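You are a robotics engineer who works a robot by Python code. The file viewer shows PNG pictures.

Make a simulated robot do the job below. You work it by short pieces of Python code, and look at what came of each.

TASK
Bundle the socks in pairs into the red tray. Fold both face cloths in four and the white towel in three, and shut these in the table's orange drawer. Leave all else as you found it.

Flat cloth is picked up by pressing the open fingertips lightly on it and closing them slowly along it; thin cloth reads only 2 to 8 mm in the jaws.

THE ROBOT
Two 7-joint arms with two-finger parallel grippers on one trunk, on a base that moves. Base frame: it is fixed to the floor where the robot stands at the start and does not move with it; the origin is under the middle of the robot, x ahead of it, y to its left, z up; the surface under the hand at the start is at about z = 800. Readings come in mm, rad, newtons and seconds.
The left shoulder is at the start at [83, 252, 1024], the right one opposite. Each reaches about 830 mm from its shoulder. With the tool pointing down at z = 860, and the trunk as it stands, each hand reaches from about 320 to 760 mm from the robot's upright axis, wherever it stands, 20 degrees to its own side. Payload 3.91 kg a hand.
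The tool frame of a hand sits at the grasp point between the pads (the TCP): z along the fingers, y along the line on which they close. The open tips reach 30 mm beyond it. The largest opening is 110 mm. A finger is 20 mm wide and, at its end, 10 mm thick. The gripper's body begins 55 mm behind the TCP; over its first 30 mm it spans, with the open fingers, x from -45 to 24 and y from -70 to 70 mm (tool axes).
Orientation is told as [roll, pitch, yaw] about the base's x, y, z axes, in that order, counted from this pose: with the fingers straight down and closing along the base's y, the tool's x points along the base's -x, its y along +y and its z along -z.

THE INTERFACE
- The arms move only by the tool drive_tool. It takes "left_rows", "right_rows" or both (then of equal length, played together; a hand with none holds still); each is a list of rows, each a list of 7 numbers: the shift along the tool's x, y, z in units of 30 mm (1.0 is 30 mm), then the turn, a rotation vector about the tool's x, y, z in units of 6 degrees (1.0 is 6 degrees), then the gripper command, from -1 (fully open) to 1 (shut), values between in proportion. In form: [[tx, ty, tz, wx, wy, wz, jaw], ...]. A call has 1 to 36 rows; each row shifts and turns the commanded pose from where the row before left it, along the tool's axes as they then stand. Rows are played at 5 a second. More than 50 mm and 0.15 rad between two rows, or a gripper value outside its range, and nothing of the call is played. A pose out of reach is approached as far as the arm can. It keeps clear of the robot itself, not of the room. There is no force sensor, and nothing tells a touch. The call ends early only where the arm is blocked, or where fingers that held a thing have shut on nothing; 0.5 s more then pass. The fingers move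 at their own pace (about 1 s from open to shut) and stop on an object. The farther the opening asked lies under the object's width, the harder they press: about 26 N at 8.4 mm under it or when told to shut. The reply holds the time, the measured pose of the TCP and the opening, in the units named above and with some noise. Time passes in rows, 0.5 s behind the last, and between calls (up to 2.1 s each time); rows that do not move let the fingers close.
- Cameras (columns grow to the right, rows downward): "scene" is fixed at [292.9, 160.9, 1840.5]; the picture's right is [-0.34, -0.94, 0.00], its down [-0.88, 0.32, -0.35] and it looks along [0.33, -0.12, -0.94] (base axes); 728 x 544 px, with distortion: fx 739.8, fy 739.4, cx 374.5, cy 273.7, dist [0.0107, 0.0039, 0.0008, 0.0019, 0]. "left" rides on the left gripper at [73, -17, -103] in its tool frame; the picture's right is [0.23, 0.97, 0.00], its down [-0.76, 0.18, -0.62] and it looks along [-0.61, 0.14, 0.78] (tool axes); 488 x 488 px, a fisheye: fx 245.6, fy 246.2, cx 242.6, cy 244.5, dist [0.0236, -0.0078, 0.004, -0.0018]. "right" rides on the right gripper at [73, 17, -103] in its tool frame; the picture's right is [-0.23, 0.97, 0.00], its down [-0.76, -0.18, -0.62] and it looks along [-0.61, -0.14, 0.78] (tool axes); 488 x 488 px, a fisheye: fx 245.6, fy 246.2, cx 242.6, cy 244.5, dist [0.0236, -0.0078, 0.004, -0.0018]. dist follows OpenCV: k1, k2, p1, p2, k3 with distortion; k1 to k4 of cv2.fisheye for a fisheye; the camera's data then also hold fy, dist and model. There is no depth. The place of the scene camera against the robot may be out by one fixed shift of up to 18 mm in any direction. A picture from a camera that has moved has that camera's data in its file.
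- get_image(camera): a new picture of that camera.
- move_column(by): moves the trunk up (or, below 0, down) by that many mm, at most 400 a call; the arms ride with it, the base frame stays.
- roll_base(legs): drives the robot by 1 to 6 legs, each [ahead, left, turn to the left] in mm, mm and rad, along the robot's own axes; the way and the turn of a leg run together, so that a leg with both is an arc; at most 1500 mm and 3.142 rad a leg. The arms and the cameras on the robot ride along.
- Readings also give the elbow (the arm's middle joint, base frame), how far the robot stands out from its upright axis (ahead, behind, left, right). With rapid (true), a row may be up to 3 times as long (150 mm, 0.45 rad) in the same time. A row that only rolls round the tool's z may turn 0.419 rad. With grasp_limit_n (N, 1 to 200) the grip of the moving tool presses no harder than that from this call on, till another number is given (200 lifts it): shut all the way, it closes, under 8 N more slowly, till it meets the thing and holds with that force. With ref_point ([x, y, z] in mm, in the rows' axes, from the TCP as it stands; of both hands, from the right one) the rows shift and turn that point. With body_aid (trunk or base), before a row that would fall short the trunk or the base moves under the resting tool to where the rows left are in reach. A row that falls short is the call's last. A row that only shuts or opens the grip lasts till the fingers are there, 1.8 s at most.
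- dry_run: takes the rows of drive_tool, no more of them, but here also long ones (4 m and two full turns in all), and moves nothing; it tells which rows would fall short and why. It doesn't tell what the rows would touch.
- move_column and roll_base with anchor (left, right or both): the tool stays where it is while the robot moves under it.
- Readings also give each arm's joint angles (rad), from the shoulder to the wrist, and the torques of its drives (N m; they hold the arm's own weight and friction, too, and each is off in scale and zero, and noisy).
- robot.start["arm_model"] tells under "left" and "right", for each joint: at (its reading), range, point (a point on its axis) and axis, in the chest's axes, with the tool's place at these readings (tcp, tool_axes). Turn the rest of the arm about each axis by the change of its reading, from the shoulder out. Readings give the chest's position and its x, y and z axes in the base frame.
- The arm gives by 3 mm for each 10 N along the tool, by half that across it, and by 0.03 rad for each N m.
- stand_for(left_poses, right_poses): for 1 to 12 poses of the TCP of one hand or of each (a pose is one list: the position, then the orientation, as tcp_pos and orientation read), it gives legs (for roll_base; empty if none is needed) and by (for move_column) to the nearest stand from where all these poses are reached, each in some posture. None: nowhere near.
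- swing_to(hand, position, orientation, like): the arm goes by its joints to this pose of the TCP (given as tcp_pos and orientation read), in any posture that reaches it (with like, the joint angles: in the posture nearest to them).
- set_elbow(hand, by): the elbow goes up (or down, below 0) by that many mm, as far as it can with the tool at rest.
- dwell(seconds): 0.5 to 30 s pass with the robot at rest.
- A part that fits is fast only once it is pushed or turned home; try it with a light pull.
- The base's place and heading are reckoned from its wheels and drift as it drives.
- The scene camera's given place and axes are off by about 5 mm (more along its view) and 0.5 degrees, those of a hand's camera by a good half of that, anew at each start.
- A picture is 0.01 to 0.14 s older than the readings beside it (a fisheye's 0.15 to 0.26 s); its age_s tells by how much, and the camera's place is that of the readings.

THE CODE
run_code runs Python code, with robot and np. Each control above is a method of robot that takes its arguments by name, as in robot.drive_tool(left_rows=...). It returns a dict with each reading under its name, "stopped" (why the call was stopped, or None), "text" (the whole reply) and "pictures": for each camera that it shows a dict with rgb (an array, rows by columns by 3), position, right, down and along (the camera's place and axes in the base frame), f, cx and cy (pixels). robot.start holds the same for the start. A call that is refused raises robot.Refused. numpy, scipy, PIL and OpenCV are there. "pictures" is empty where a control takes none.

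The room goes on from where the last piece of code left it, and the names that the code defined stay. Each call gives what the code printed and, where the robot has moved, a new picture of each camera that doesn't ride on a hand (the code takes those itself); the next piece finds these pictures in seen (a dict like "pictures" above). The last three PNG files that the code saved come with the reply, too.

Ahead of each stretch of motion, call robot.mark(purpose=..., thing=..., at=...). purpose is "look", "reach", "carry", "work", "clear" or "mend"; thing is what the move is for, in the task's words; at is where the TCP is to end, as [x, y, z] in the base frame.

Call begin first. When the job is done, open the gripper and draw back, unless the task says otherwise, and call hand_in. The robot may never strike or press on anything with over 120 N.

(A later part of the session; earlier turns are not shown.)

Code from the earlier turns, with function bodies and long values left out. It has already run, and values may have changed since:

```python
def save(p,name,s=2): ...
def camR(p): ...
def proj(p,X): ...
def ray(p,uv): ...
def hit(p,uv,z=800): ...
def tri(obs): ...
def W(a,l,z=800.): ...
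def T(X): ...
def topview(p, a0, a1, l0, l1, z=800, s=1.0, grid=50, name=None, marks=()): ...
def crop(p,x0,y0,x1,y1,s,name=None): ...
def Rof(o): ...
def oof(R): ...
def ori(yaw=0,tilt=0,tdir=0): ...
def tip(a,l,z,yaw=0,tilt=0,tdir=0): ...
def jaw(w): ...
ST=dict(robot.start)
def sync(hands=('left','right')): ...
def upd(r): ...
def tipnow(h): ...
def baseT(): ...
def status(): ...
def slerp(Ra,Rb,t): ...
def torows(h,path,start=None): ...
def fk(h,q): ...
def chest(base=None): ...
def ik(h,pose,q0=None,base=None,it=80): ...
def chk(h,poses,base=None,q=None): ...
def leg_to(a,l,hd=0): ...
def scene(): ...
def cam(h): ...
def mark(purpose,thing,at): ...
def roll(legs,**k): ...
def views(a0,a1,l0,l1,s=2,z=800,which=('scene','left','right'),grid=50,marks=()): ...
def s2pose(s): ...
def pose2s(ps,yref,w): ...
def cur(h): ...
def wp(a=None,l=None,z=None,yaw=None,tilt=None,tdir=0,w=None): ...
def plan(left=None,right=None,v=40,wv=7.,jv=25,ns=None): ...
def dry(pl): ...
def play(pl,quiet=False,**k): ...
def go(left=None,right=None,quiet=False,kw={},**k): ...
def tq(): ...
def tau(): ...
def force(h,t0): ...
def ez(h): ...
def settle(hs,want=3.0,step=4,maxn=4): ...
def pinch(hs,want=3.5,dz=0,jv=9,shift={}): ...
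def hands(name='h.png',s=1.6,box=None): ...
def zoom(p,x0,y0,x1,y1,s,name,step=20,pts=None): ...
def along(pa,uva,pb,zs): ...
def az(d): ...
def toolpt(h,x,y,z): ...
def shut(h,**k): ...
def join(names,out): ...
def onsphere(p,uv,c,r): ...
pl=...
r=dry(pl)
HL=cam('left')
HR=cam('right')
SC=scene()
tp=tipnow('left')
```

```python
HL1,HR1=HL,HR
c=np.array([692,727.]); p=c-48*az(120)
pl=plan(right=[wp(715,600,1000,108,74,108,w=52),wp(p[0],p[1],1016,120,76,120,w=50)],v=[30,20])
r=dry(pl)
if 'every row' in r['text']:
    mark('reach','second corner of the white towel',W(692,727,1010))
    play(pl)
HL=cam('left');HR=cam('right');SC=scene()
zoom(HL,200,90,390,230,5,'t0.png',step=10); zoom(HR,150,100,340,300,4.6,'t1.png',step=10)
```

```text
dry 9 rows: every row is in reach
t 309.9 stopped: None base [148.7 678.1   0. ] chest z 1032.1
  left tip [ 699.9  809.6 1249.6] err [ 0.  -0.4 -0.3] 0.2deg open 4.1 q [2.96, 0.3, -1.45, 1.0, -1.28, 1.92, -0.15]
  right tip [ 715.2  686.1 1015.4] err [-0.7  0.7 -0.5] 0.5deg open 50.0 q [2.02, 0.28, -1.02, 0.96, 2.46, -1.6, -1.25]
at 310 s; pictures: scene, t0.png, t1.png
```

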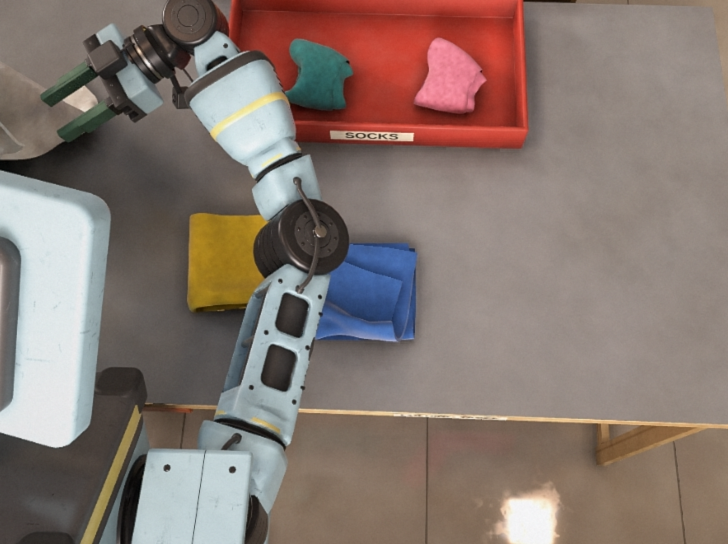

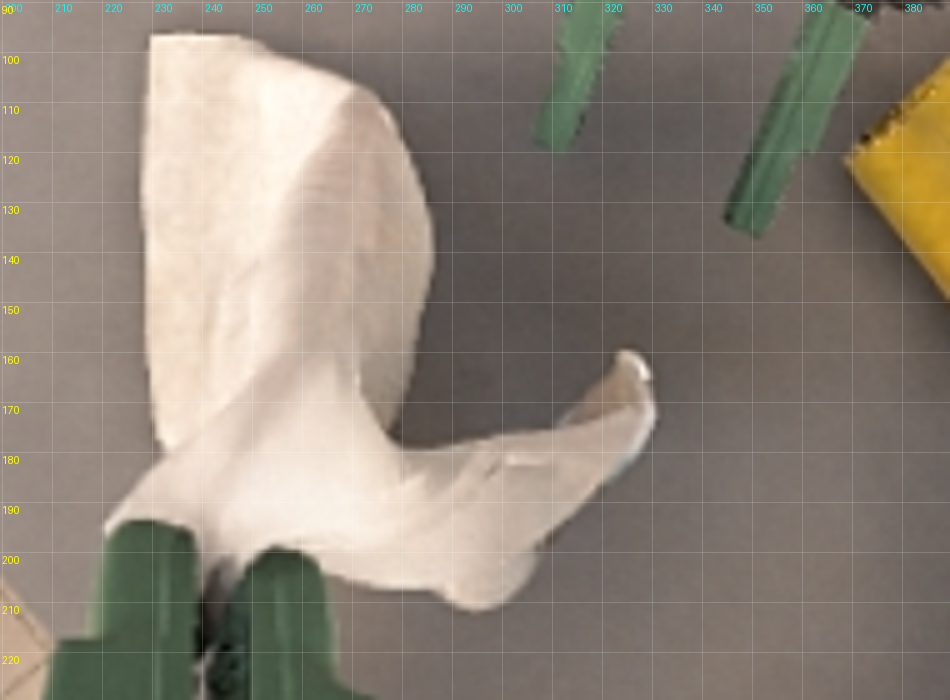

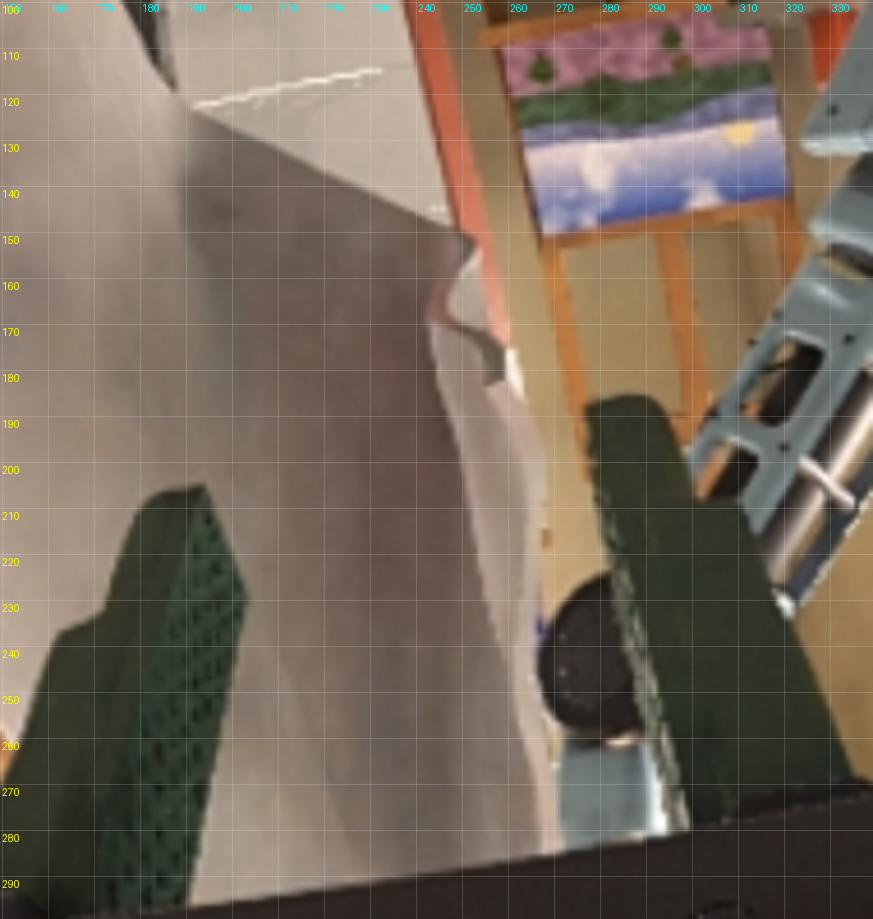

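```python
w=ST['right_opening']; off=[]
for sy,uv in ((-1,(314,120)),(1,(345,133))):
    X=toolpt('right',-10,sy*w/2,30); off.append(X-hit(HL,uv,X[2])[0]); print(T(X),proj(HL,X))
off=np.mean(off,0); print(T(off))
HLc=dict(HL); HLc['position']=np.array(HL['position'])+off
X,e=tri([(HLc,(324,160)),(HR,(256,183))]); print(T(X),e)
X2,e=tri([(HLc,(310,177)),(HR,(244,167))]); print(T(X2),e)
c=T(X); p=c[:2]+24*az(112)
go(right=[wp(p[0],p[1],c[2]+3,116,76,116,w=42)],v=14)
HL=cam('left');HR=cam('right')
zoom(HL,200,90,390,230,4,'t0.png',step=10); zoom(HR,150,110,340,300,3.5,'t1.png',step=10); join(['t0.png','t1.png'],'t0.png')
```

```text
[ 735.7  700.8 1024.9] [308.9 117.3]
[ 692.4  675.7 1025.2] [340.3 130.7]
[7.3 3.6 0. ]
[ 679.5  725.5 1011.3] [1.0, 1.0]
[670.7 758.7 999.8] [1.1, 1.1]
t 311.6 stopped: None base [148.7 678.1   0. ] chest z 1031.4
  left tip [ 699.8  809.8 1249.6] err [-0.1 -0.3 -0.3] 0.2deg open 4.1 q [2.96, 0.3, -1.45, 1.0, -1.28, 1.92, -0.15]
  right tip [ 669.9  748.4 1013.2] err [-0.5  0.7 -1. ] 0.4deg open 41.0 q [1.96, 0.3, -1.05, 1.29, 2.41, -1.29, -1.09]
at 312 s; pictures: scene, t0.png
```

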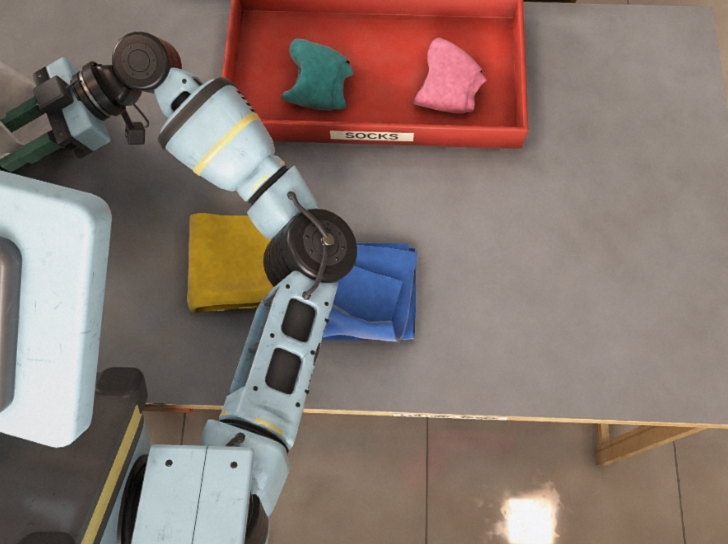

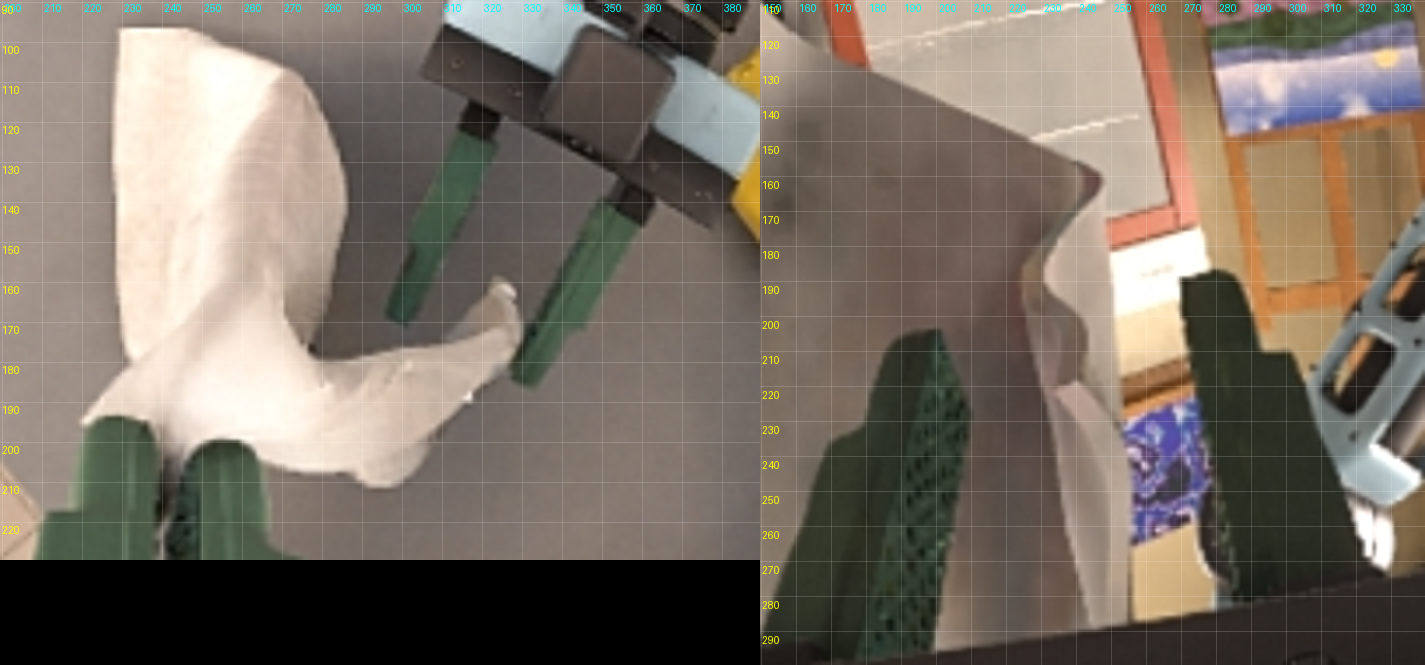

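```python
shut('right',a=669,l=749,z=1013)
print(np.linalg.norm(tipnow('left')-tipnow('right')))
pl=plan(left=[wp(720,845,1265,120,28,-15),wp(770,885,1300,112,40,-15),wp(800,897,1312,108,48,-15)],
        right=[wp(690,690,1085,110,62,95),wp(760,660,1215,98,48,45),wp(800,655,1303,90,48,15)],v=26,wv=6)
r=dry(pl)
d=[np.linalg.norm(a[:3]-b[:3]) for a,b in zip(pl['left']['ss'],pl['right']['ss'])]; print(np.round(d))
HL,HR=hands(s=3,box=(120,120,380,330))
```

```text
t 318.6 stopped: None base [148.7 678.1   0. ] chest z 1031.4
  left tip [ 699.9  809.9 1249.6] err [-0.  -0.1 -0.3] 0.2deg open 4.1 q [2.96, 0.3, -1.45, 1.0, -1.28, 1.92, -0.15]
  right tip [ 668.9  749.5 1012.5] err [-0.   0.6 -0.4] 0.3deg open 3.0 q [1.96, 0.3, -1.05, 1.29, 2.4, -1.29, -1.09]
246.61867560116264
dry 16 rows: every row is in reach
[242. 239. 239. 240. 239. 239. 239. 240. 241. 241. 241. 241. 240. 239. 240. 242.]
at 319 s; pictures: scene, h.png
```

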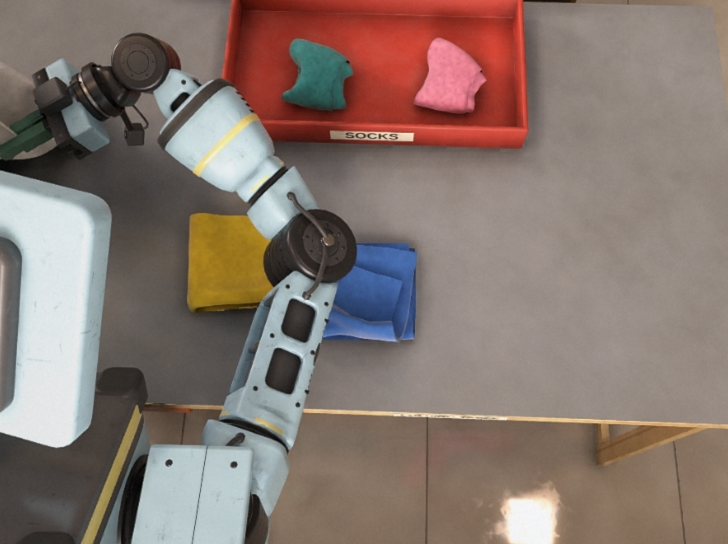

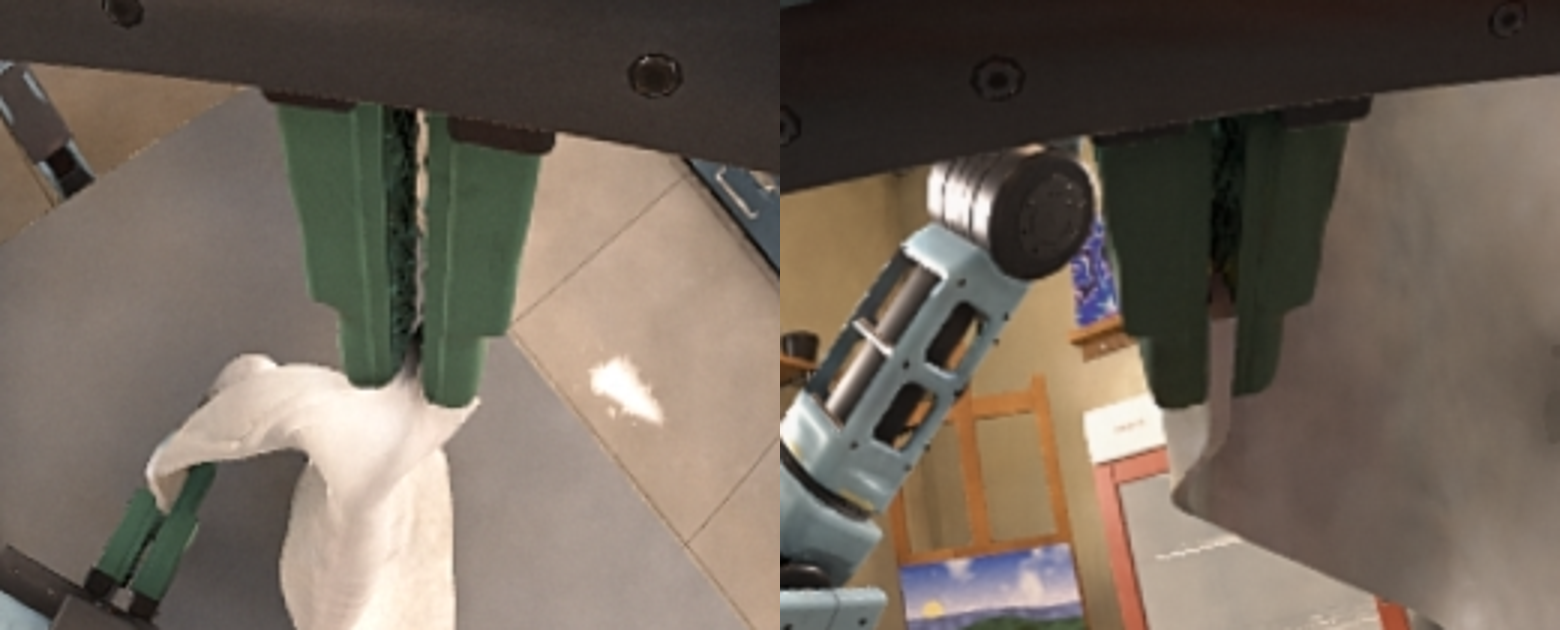

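```python
mark('work','spread the white towel',pl['right']['path'][-1][0])
play(pl); tq()
HL,HR=hands()
```

```text
t 323.9 stopped: None base [148.7 678.1   0. ] chest z 1031.8
  left tip [ 799.8  898.2 1312.2] err [-0.3  1.1  0.1] 0.2deg open 4.1 q [2.87, 0.44, -1.27, 0.93, -1.64, 1.61, -0.7]
  right tip [ 799.3  657.5 1302.7] err [-0.7  2.6 -0.3] 0.2deg open 3.0 q [2.81, -0.01, -1.03, 0.71, 1.18, -1.65, -0.85]
  left torque [13.66, -0.41, 3.81, -2.22, -0.24, -0.64, -0.12]
  right torque [17.56, 2.64, 4.58, 0.62, -0.46, 0.61, -0.04]
at 324 s; pictures: scene, h.png
```

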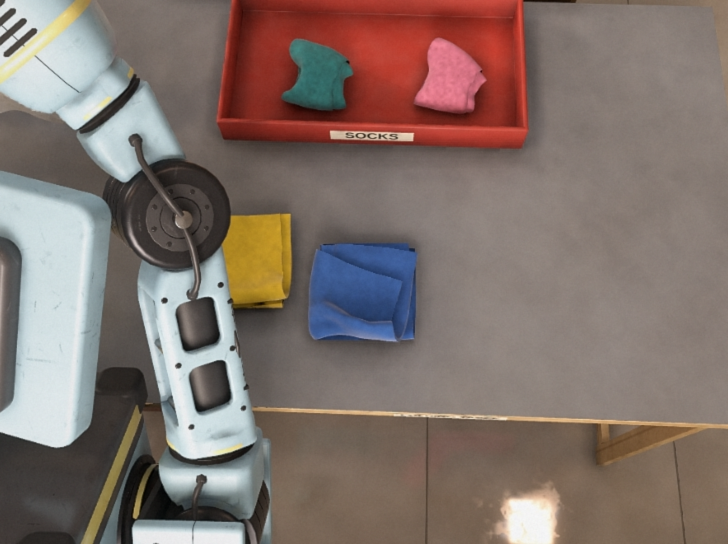

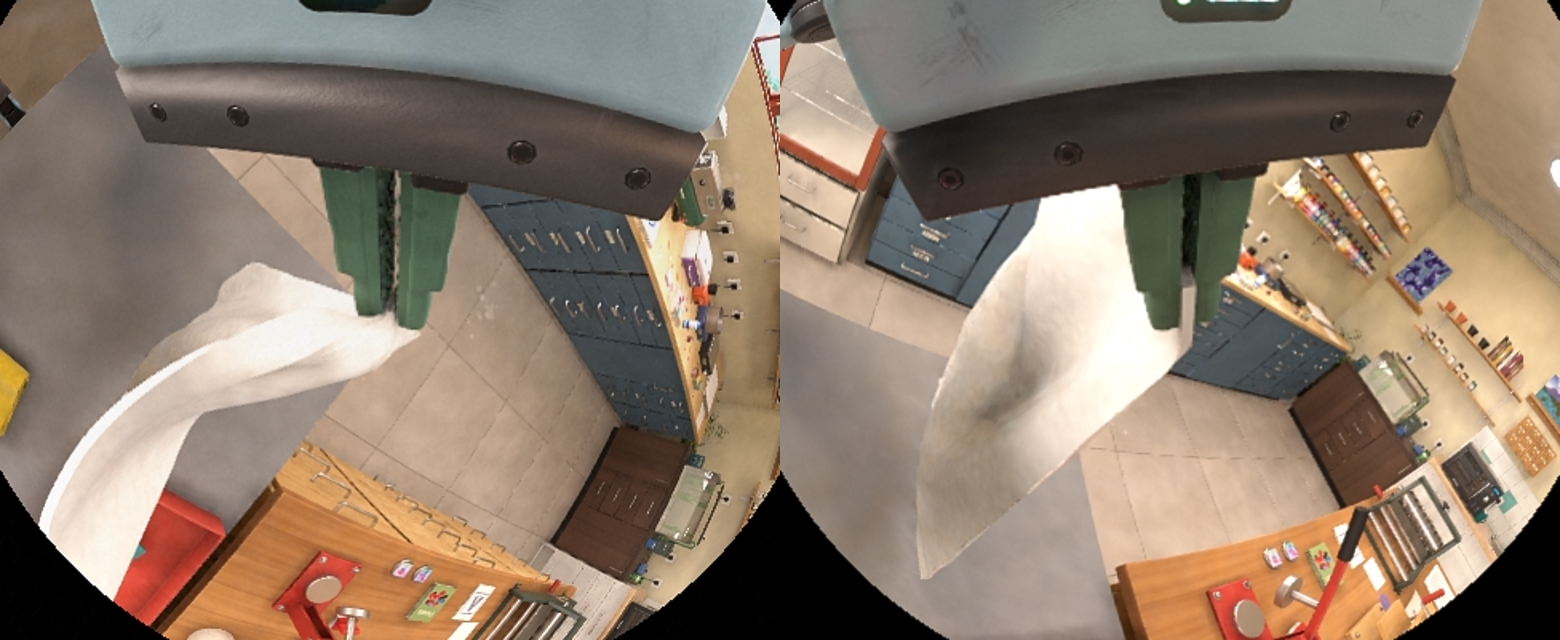

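```python
HL=cam('left');HR=cam('right');SC=scene()
crop(HL,180,0,488,280,3.3).rotate(180).save('t0.png'); crop(HR,180,10,440,300,3.2).rotate(180).save('t1.png'); join(['t0.png','t1.png'],'t0.png')
for uv in [(488-927/1.6+487.5,400-578/1.6)]:
    print(onsphere(HR,uv,W(*tipnow('right')),480))
```

```text
[array([ 613.4,  517.8, 1722.7]), array([825. , 625.6, 824.5])]
at 327 s; pictures: t0.png
```

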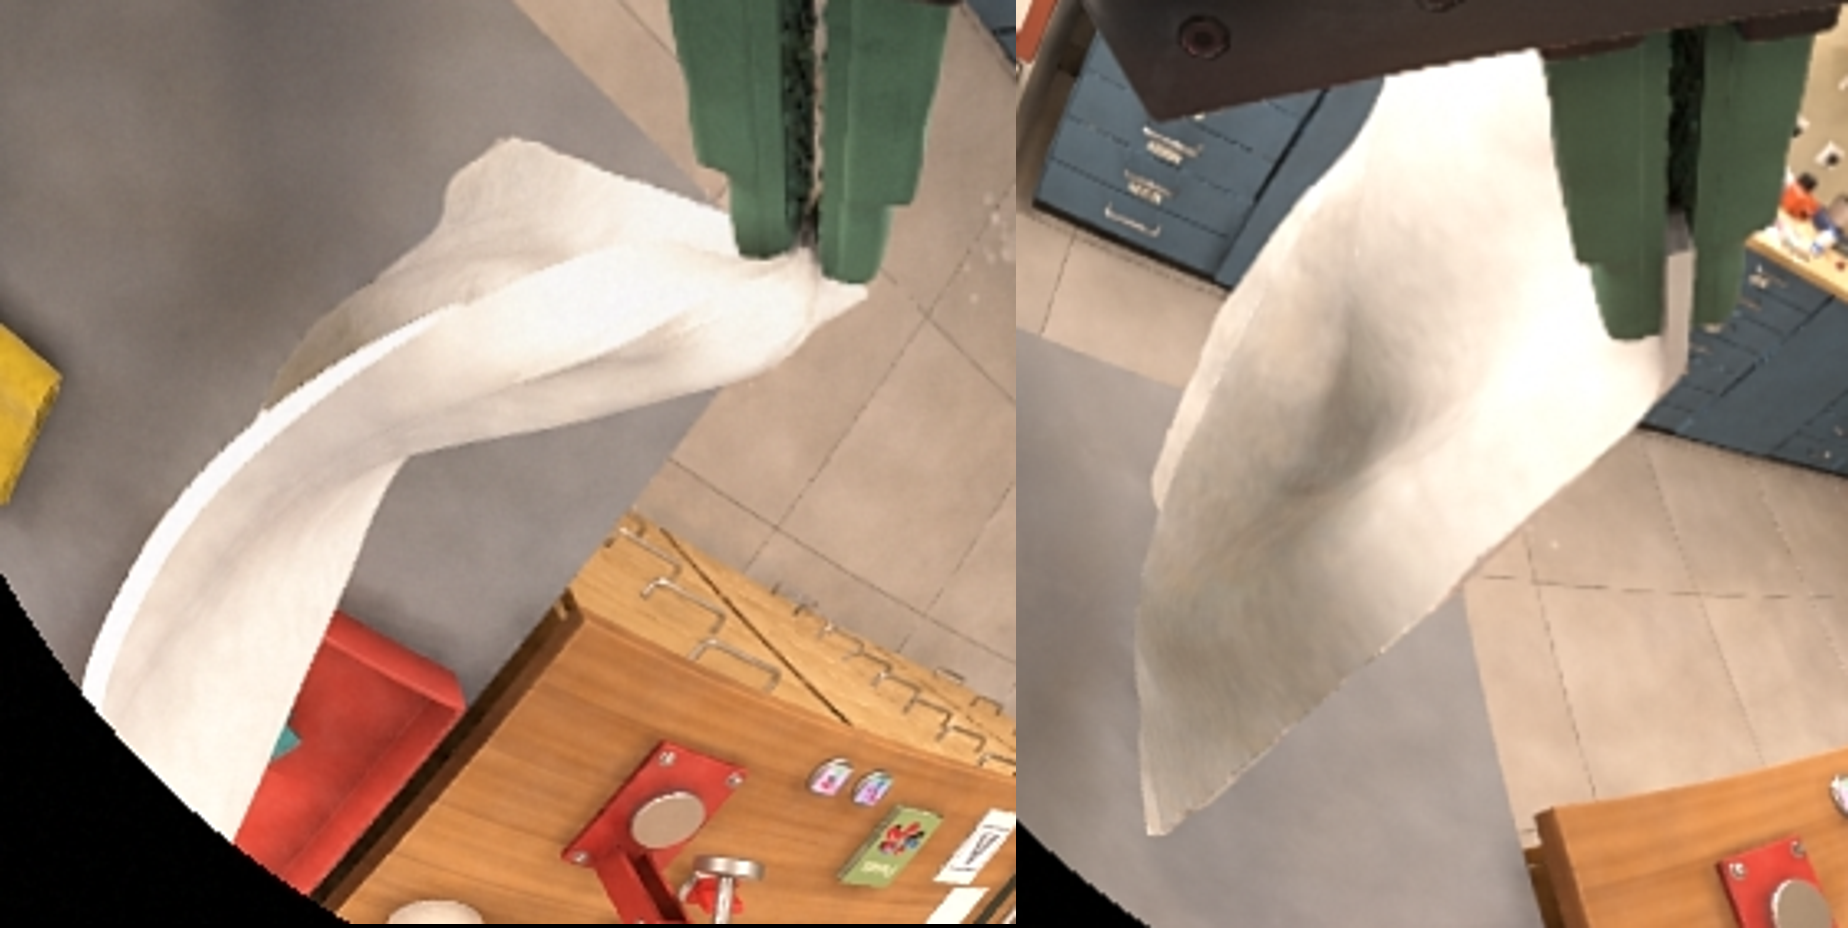

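```python
pl=plan(left=[wp(850,900,1308,105,60,-10),wp(760,900,1255,102,46,-10),wp(600,900,1110,98,16,-15),wp(440,900,965,95,14,-170)],
        right=[wp(850,655,1299,90,62,15),wp(760,654,1246,90,48,15),wp(600,654,1101,90,18,20),wp(440,654,956,90,14,170)],v=[12,20,26,26],wv=5)
r=dry(pl)
if 'every row' in r['text']:
    mark('work','lay the white towel on the table',pl['right']['path'][-1][0])
    play(pl); tq()
    HL,HR=hands(); SC=scene()
    topview(HL,380,900,700,1010,z=806,s=1.7,name='t0.png',grid=50,marks=[tipnow('left')])
    topview(HR,380,900,560,870,z=797,s=1.7,name='t1.png',grid=50,marks=[tipnow('right')])
    topview(SC,380,900,560,870,z=803,s=1.7,name='t2.png',grid=50); join(['t0.png','t1.png','t2.png'],'t0.png')
```

```text
dry 25 rows: right hand would fall short: row 16, 17, 18, 19, 20, 21, 22, 23, 24, 25 (row 16: the arm would meet the robot's body; short by 18.0 mm and 0.052 rad; another posture of the arm reaches the last pose; with body_aid the robot looks for a place from which the rows are in reach)
at 328 s; pictures: scene
```

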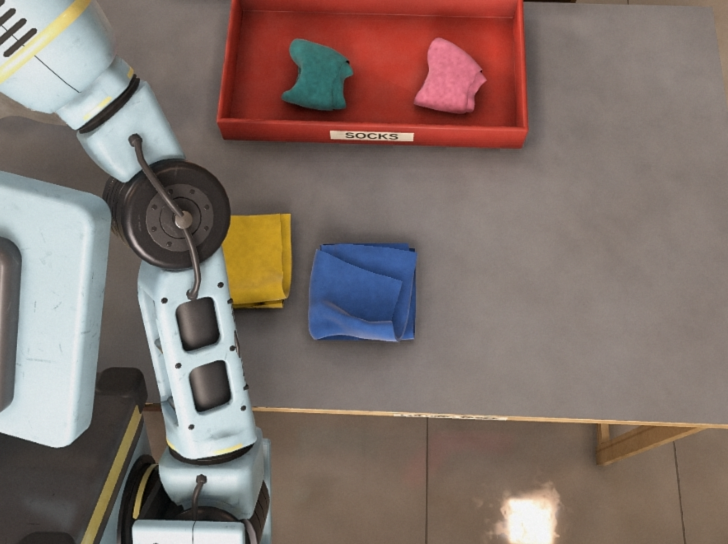

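```python
pl=plan(left=[wp(850,900,1308,105,60,-10),wp(760,900,1255,102,46,-10),wp(600,900,1110,98,16,-15),wp(440,900,965,95,14,-170)],
        right=[wp(850,655,1299,90,62,18),wp(760,654,1246,90,50,32),wp(600,654,1101,90,32,70),wp(440,654,956,90,30,118)],v=[12,20,26,26],wv=5)
r=dry(pl)
if 'every row' in r['text']:
    mark('work','lay the white towel on the table',pl['right']['path'][-1][0])
    play(pl); tq()
    HL,HR=hands(); SC=scene()
    topview(HL,380,900,700,1010,z=806,s=1.7,name='t0.png',grid=50,marks=[tipnow('left')])
    topview(HR,380,900,560,870,z=797,s=1.7,name='t1.png',grid=50,marks=[tipnow('right')])
    topview(SC,380,900,560,870,z=803,s=1.7,name='t2.png',grid=50); join(['t0.png','t1.png','t2.png'],'t0.png')
```

```text
dry 25 rows: every row is in reach
t 333.8 stopped: None base [148.7 678.1   0. ] chest z 1031.5
  left tip [440.4 900.  965.3] err [0.4 0.1 0.3] 0.2deg open 3.8 q [2.49, 1.0, -1.31, 2.34, -0.82, 1.8, 0.0]
  right tip [439.2 653.8 955.3] err [-1.  -0.2 -0.7] 0.4deg open 3.0 q [2.04, 0.5, -0.95, 2.31, 1.97, -1.55, 0.3]
  left torque [9.62, -1.31, 5.07, -5.18, 0.28, 0.17, -0.15]
  right torque [14.5, -0.76, 6.15, -1.97, 0.15, 0.34, -0.09]
at 334 s; pictures: scene, h.png, t0.png
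```

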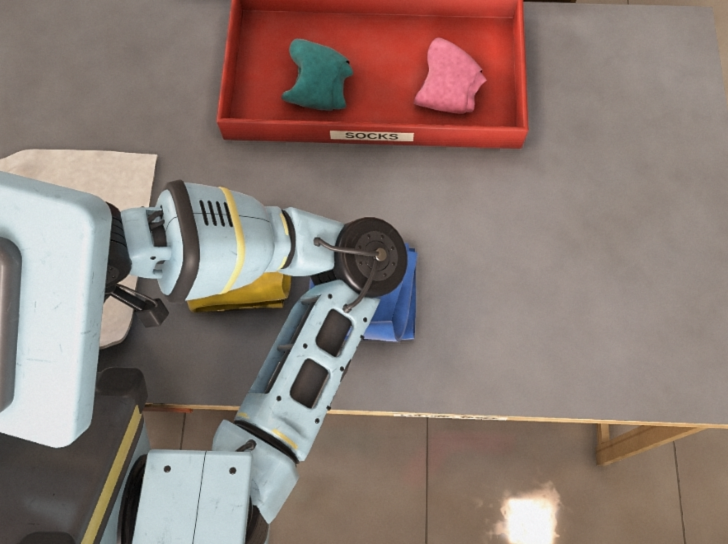

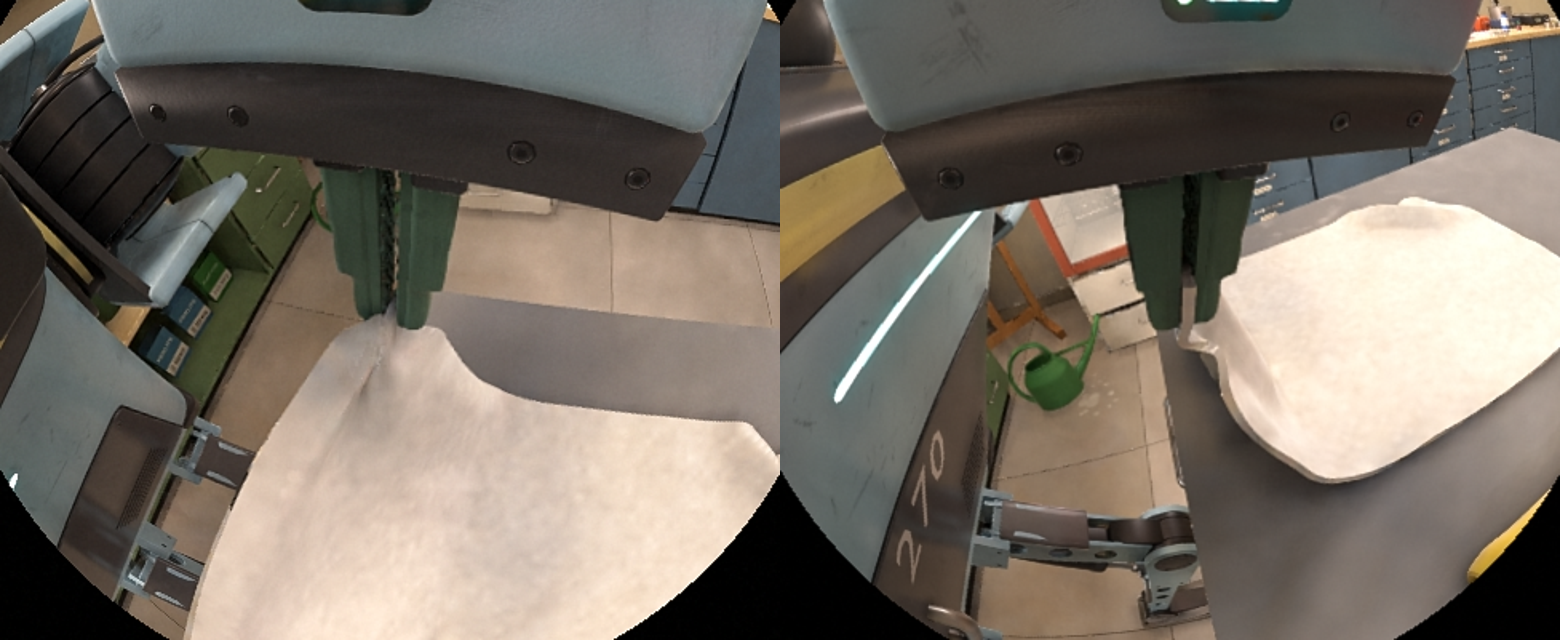

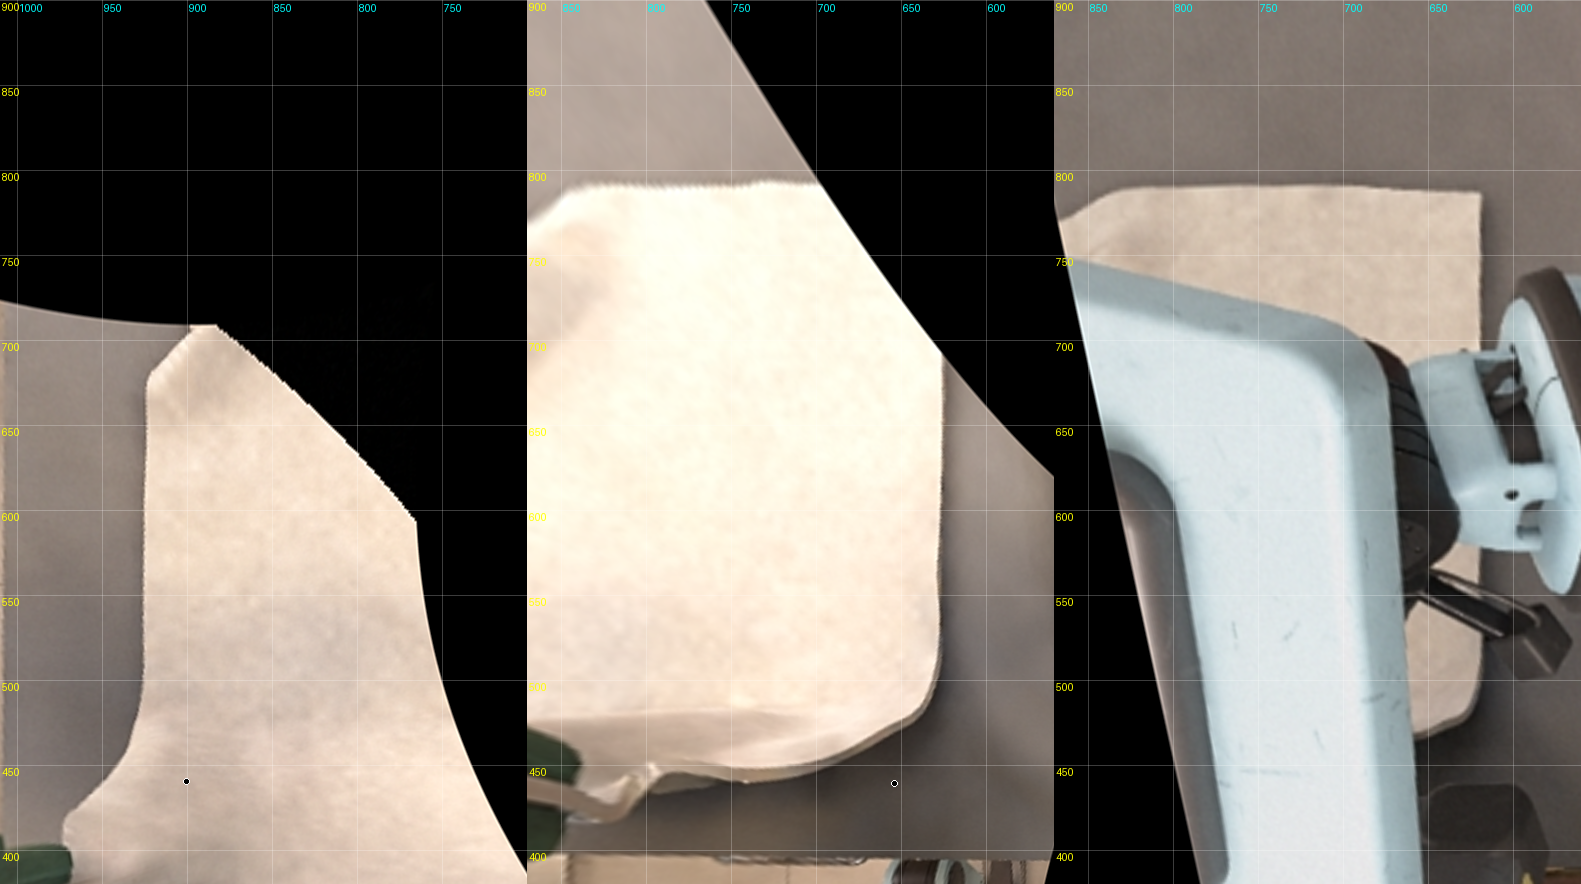

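```python
pl=plan(left=[wp(600,905,1115,85,16,-15),wp(760,925,1270,68,44,-10),wp(850,950,1338,55,60,-5)],
        right=[wp(600,658,1106,90,32,70),wp(760,678,1258,90,52,36),wp(845,703,1322,90,68,26)],v=[30,30,22],wv=6)
r=dry(pl)
if 'every row' in r['text']:
    mark('mend','folded-under corner of the white towel',pl['left']['path'][-1][0])
    play(pl); tq()
    HL,HR=hands()
```

```text
dry 19 rows: every row is in reach
t 338.7 stopped: None base [148.7 678.1   0. ] chest z 1031.6
  left tip [ 849.5  951.3 1338.4] err [-0.4  1.2  0.5] 0.3deg open 3.5 q [2.81, 0.44, -1.19, 0.86, -1.91, 1.46, -1.78]
  right tip [ 844.2  705.6 1320.8] err [-0.8  2.6 -1.1] 0.4deg open 3.0 q [2.68, 0.05, -1.03, 0.89, 1.12, -1.24, -0.69]
  left torque [15.18, -1.04, 3.81, -1.3, -0.22, -0.68, -0.09]
  right torque [19.47, 2.24, 5.58, 0.33, -0.63, 0.92, 0.05]
at 339 s; pictures: scene, h.png
```

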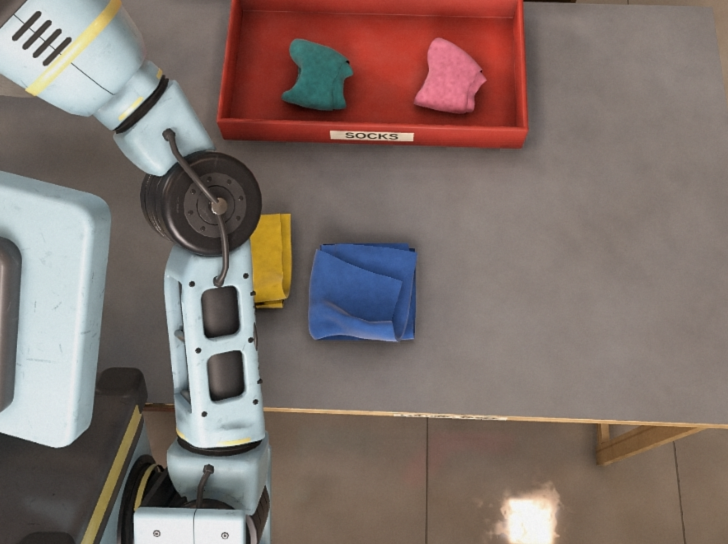

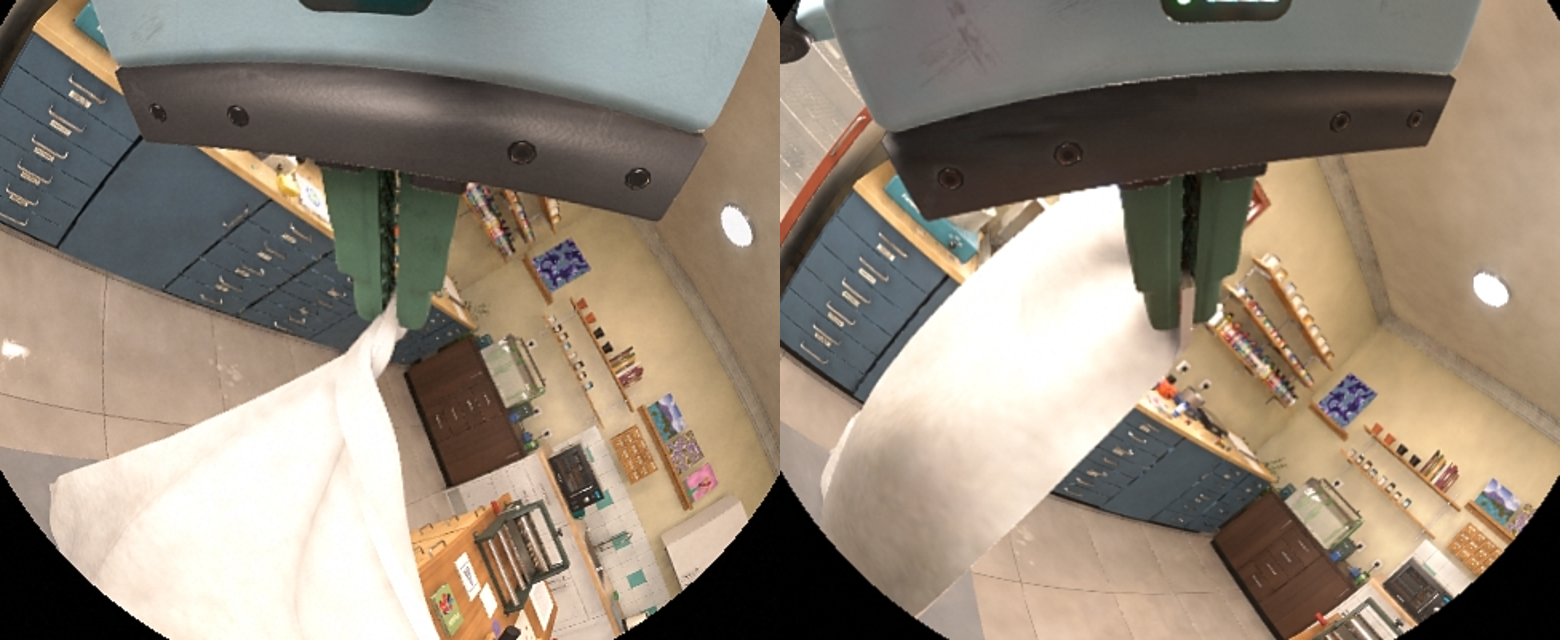

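```python
status()
S=scene()
from PIL import Image
Image.fromarray(S['rgb']).resize((1456,1088)).save('s.png')
HL,HR=hands('h.png',1.5)
```

```text
t 338.7 stopped: None base [148.7 678.1   0. ] chest z 1031.6
  left tip [ 849.5  951.3 1338.4] err [-0.4  1.2  0.5] 0.3deg open 3.5 q [2.81, 0.44, -1.19, 0.86, -1.91, 1.46, -1.78]
  right tip [ 844.2  705.6 1320.8] err [-0.8  2.6 -1.1] 0.4deg open 3.0 q [2.68, 0.05, -1.03, 0.89, 1.12, -1.24, -0.69]
at 342 s; pictures: s.png, h.png
```

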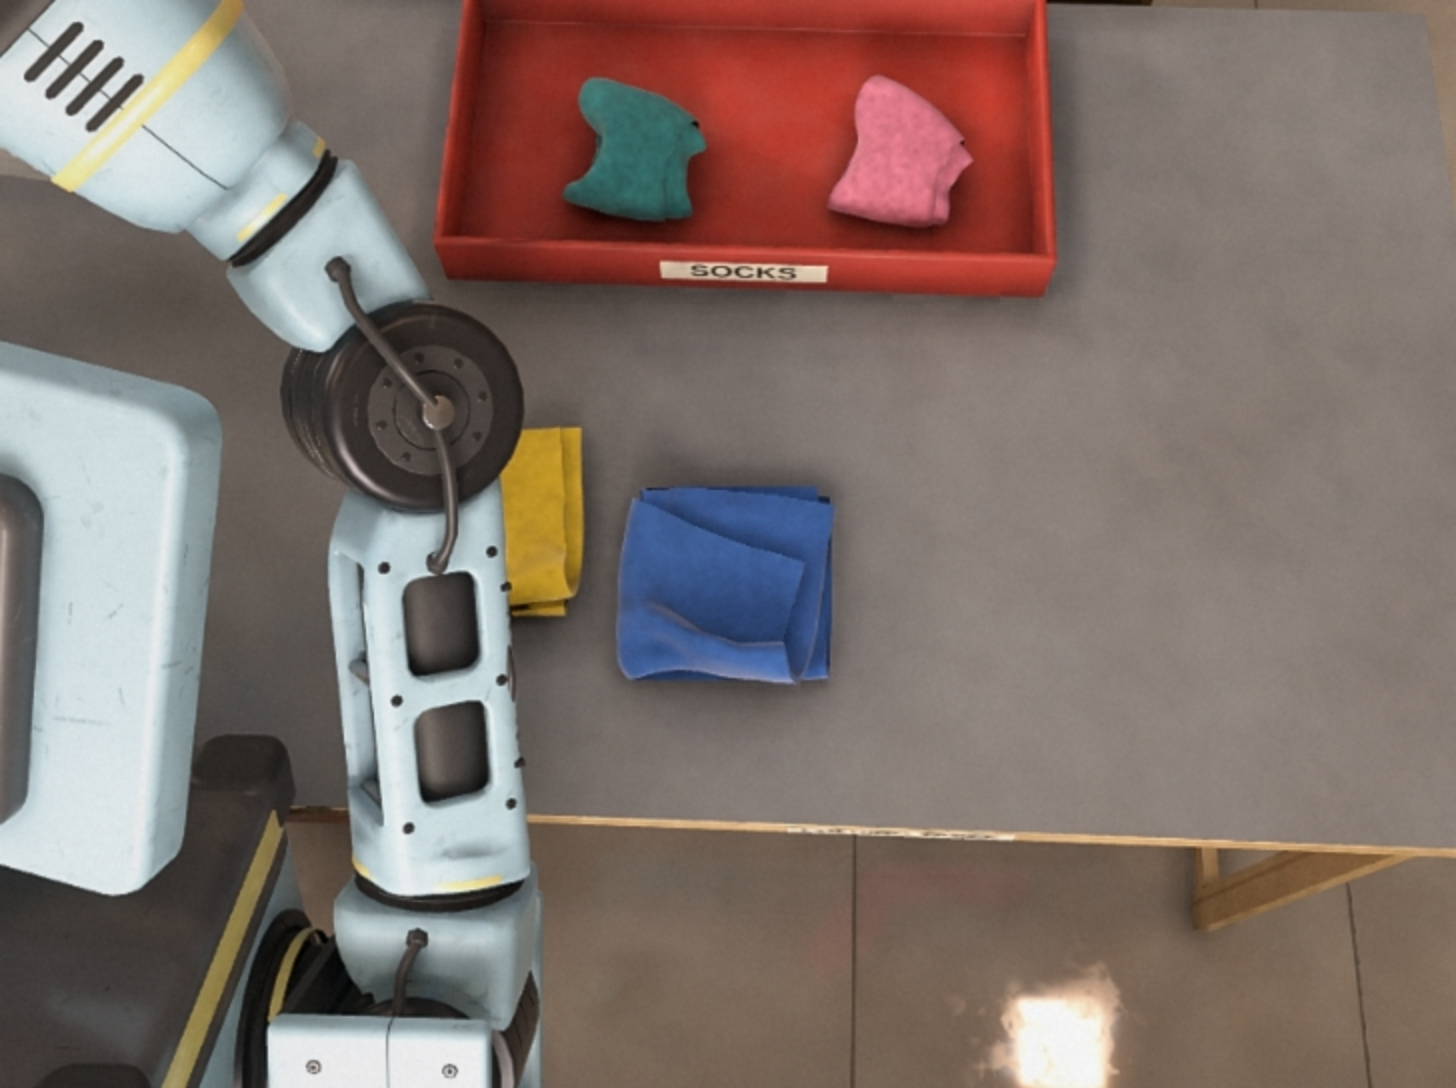

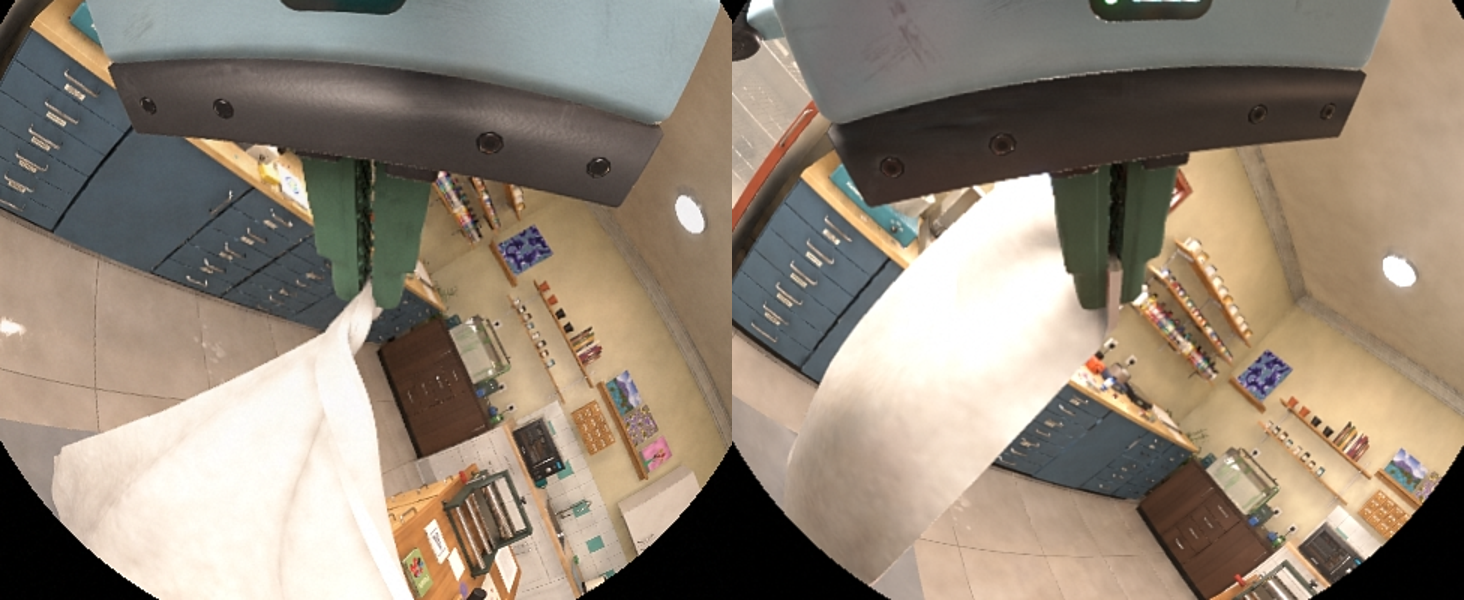

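```python
a=crop(HL,0,0,488,488,2).rotate(90); b=crop(HR,0,0,488,488,2).rotate(90)
im=Image.new('RGB',(1952,976)); im.paste(a,(0,0)); im.paste(b,(976,0)); im.save('h.png')
crop(HL,150,110,330,260,5).rotate(90,expand=True).save('z.png')
for p in (HL,HR): print(T(np.array(p['position'])), T(np.array(p['along'])))
```

```text
[ 717.5  889.3 1385.7] [ 0.8  0.5 -0.2]
[ 743.   590.2 1326.2] [0.6 0.8 0.1]
at 342 s; pictures: h.png, z.png
```

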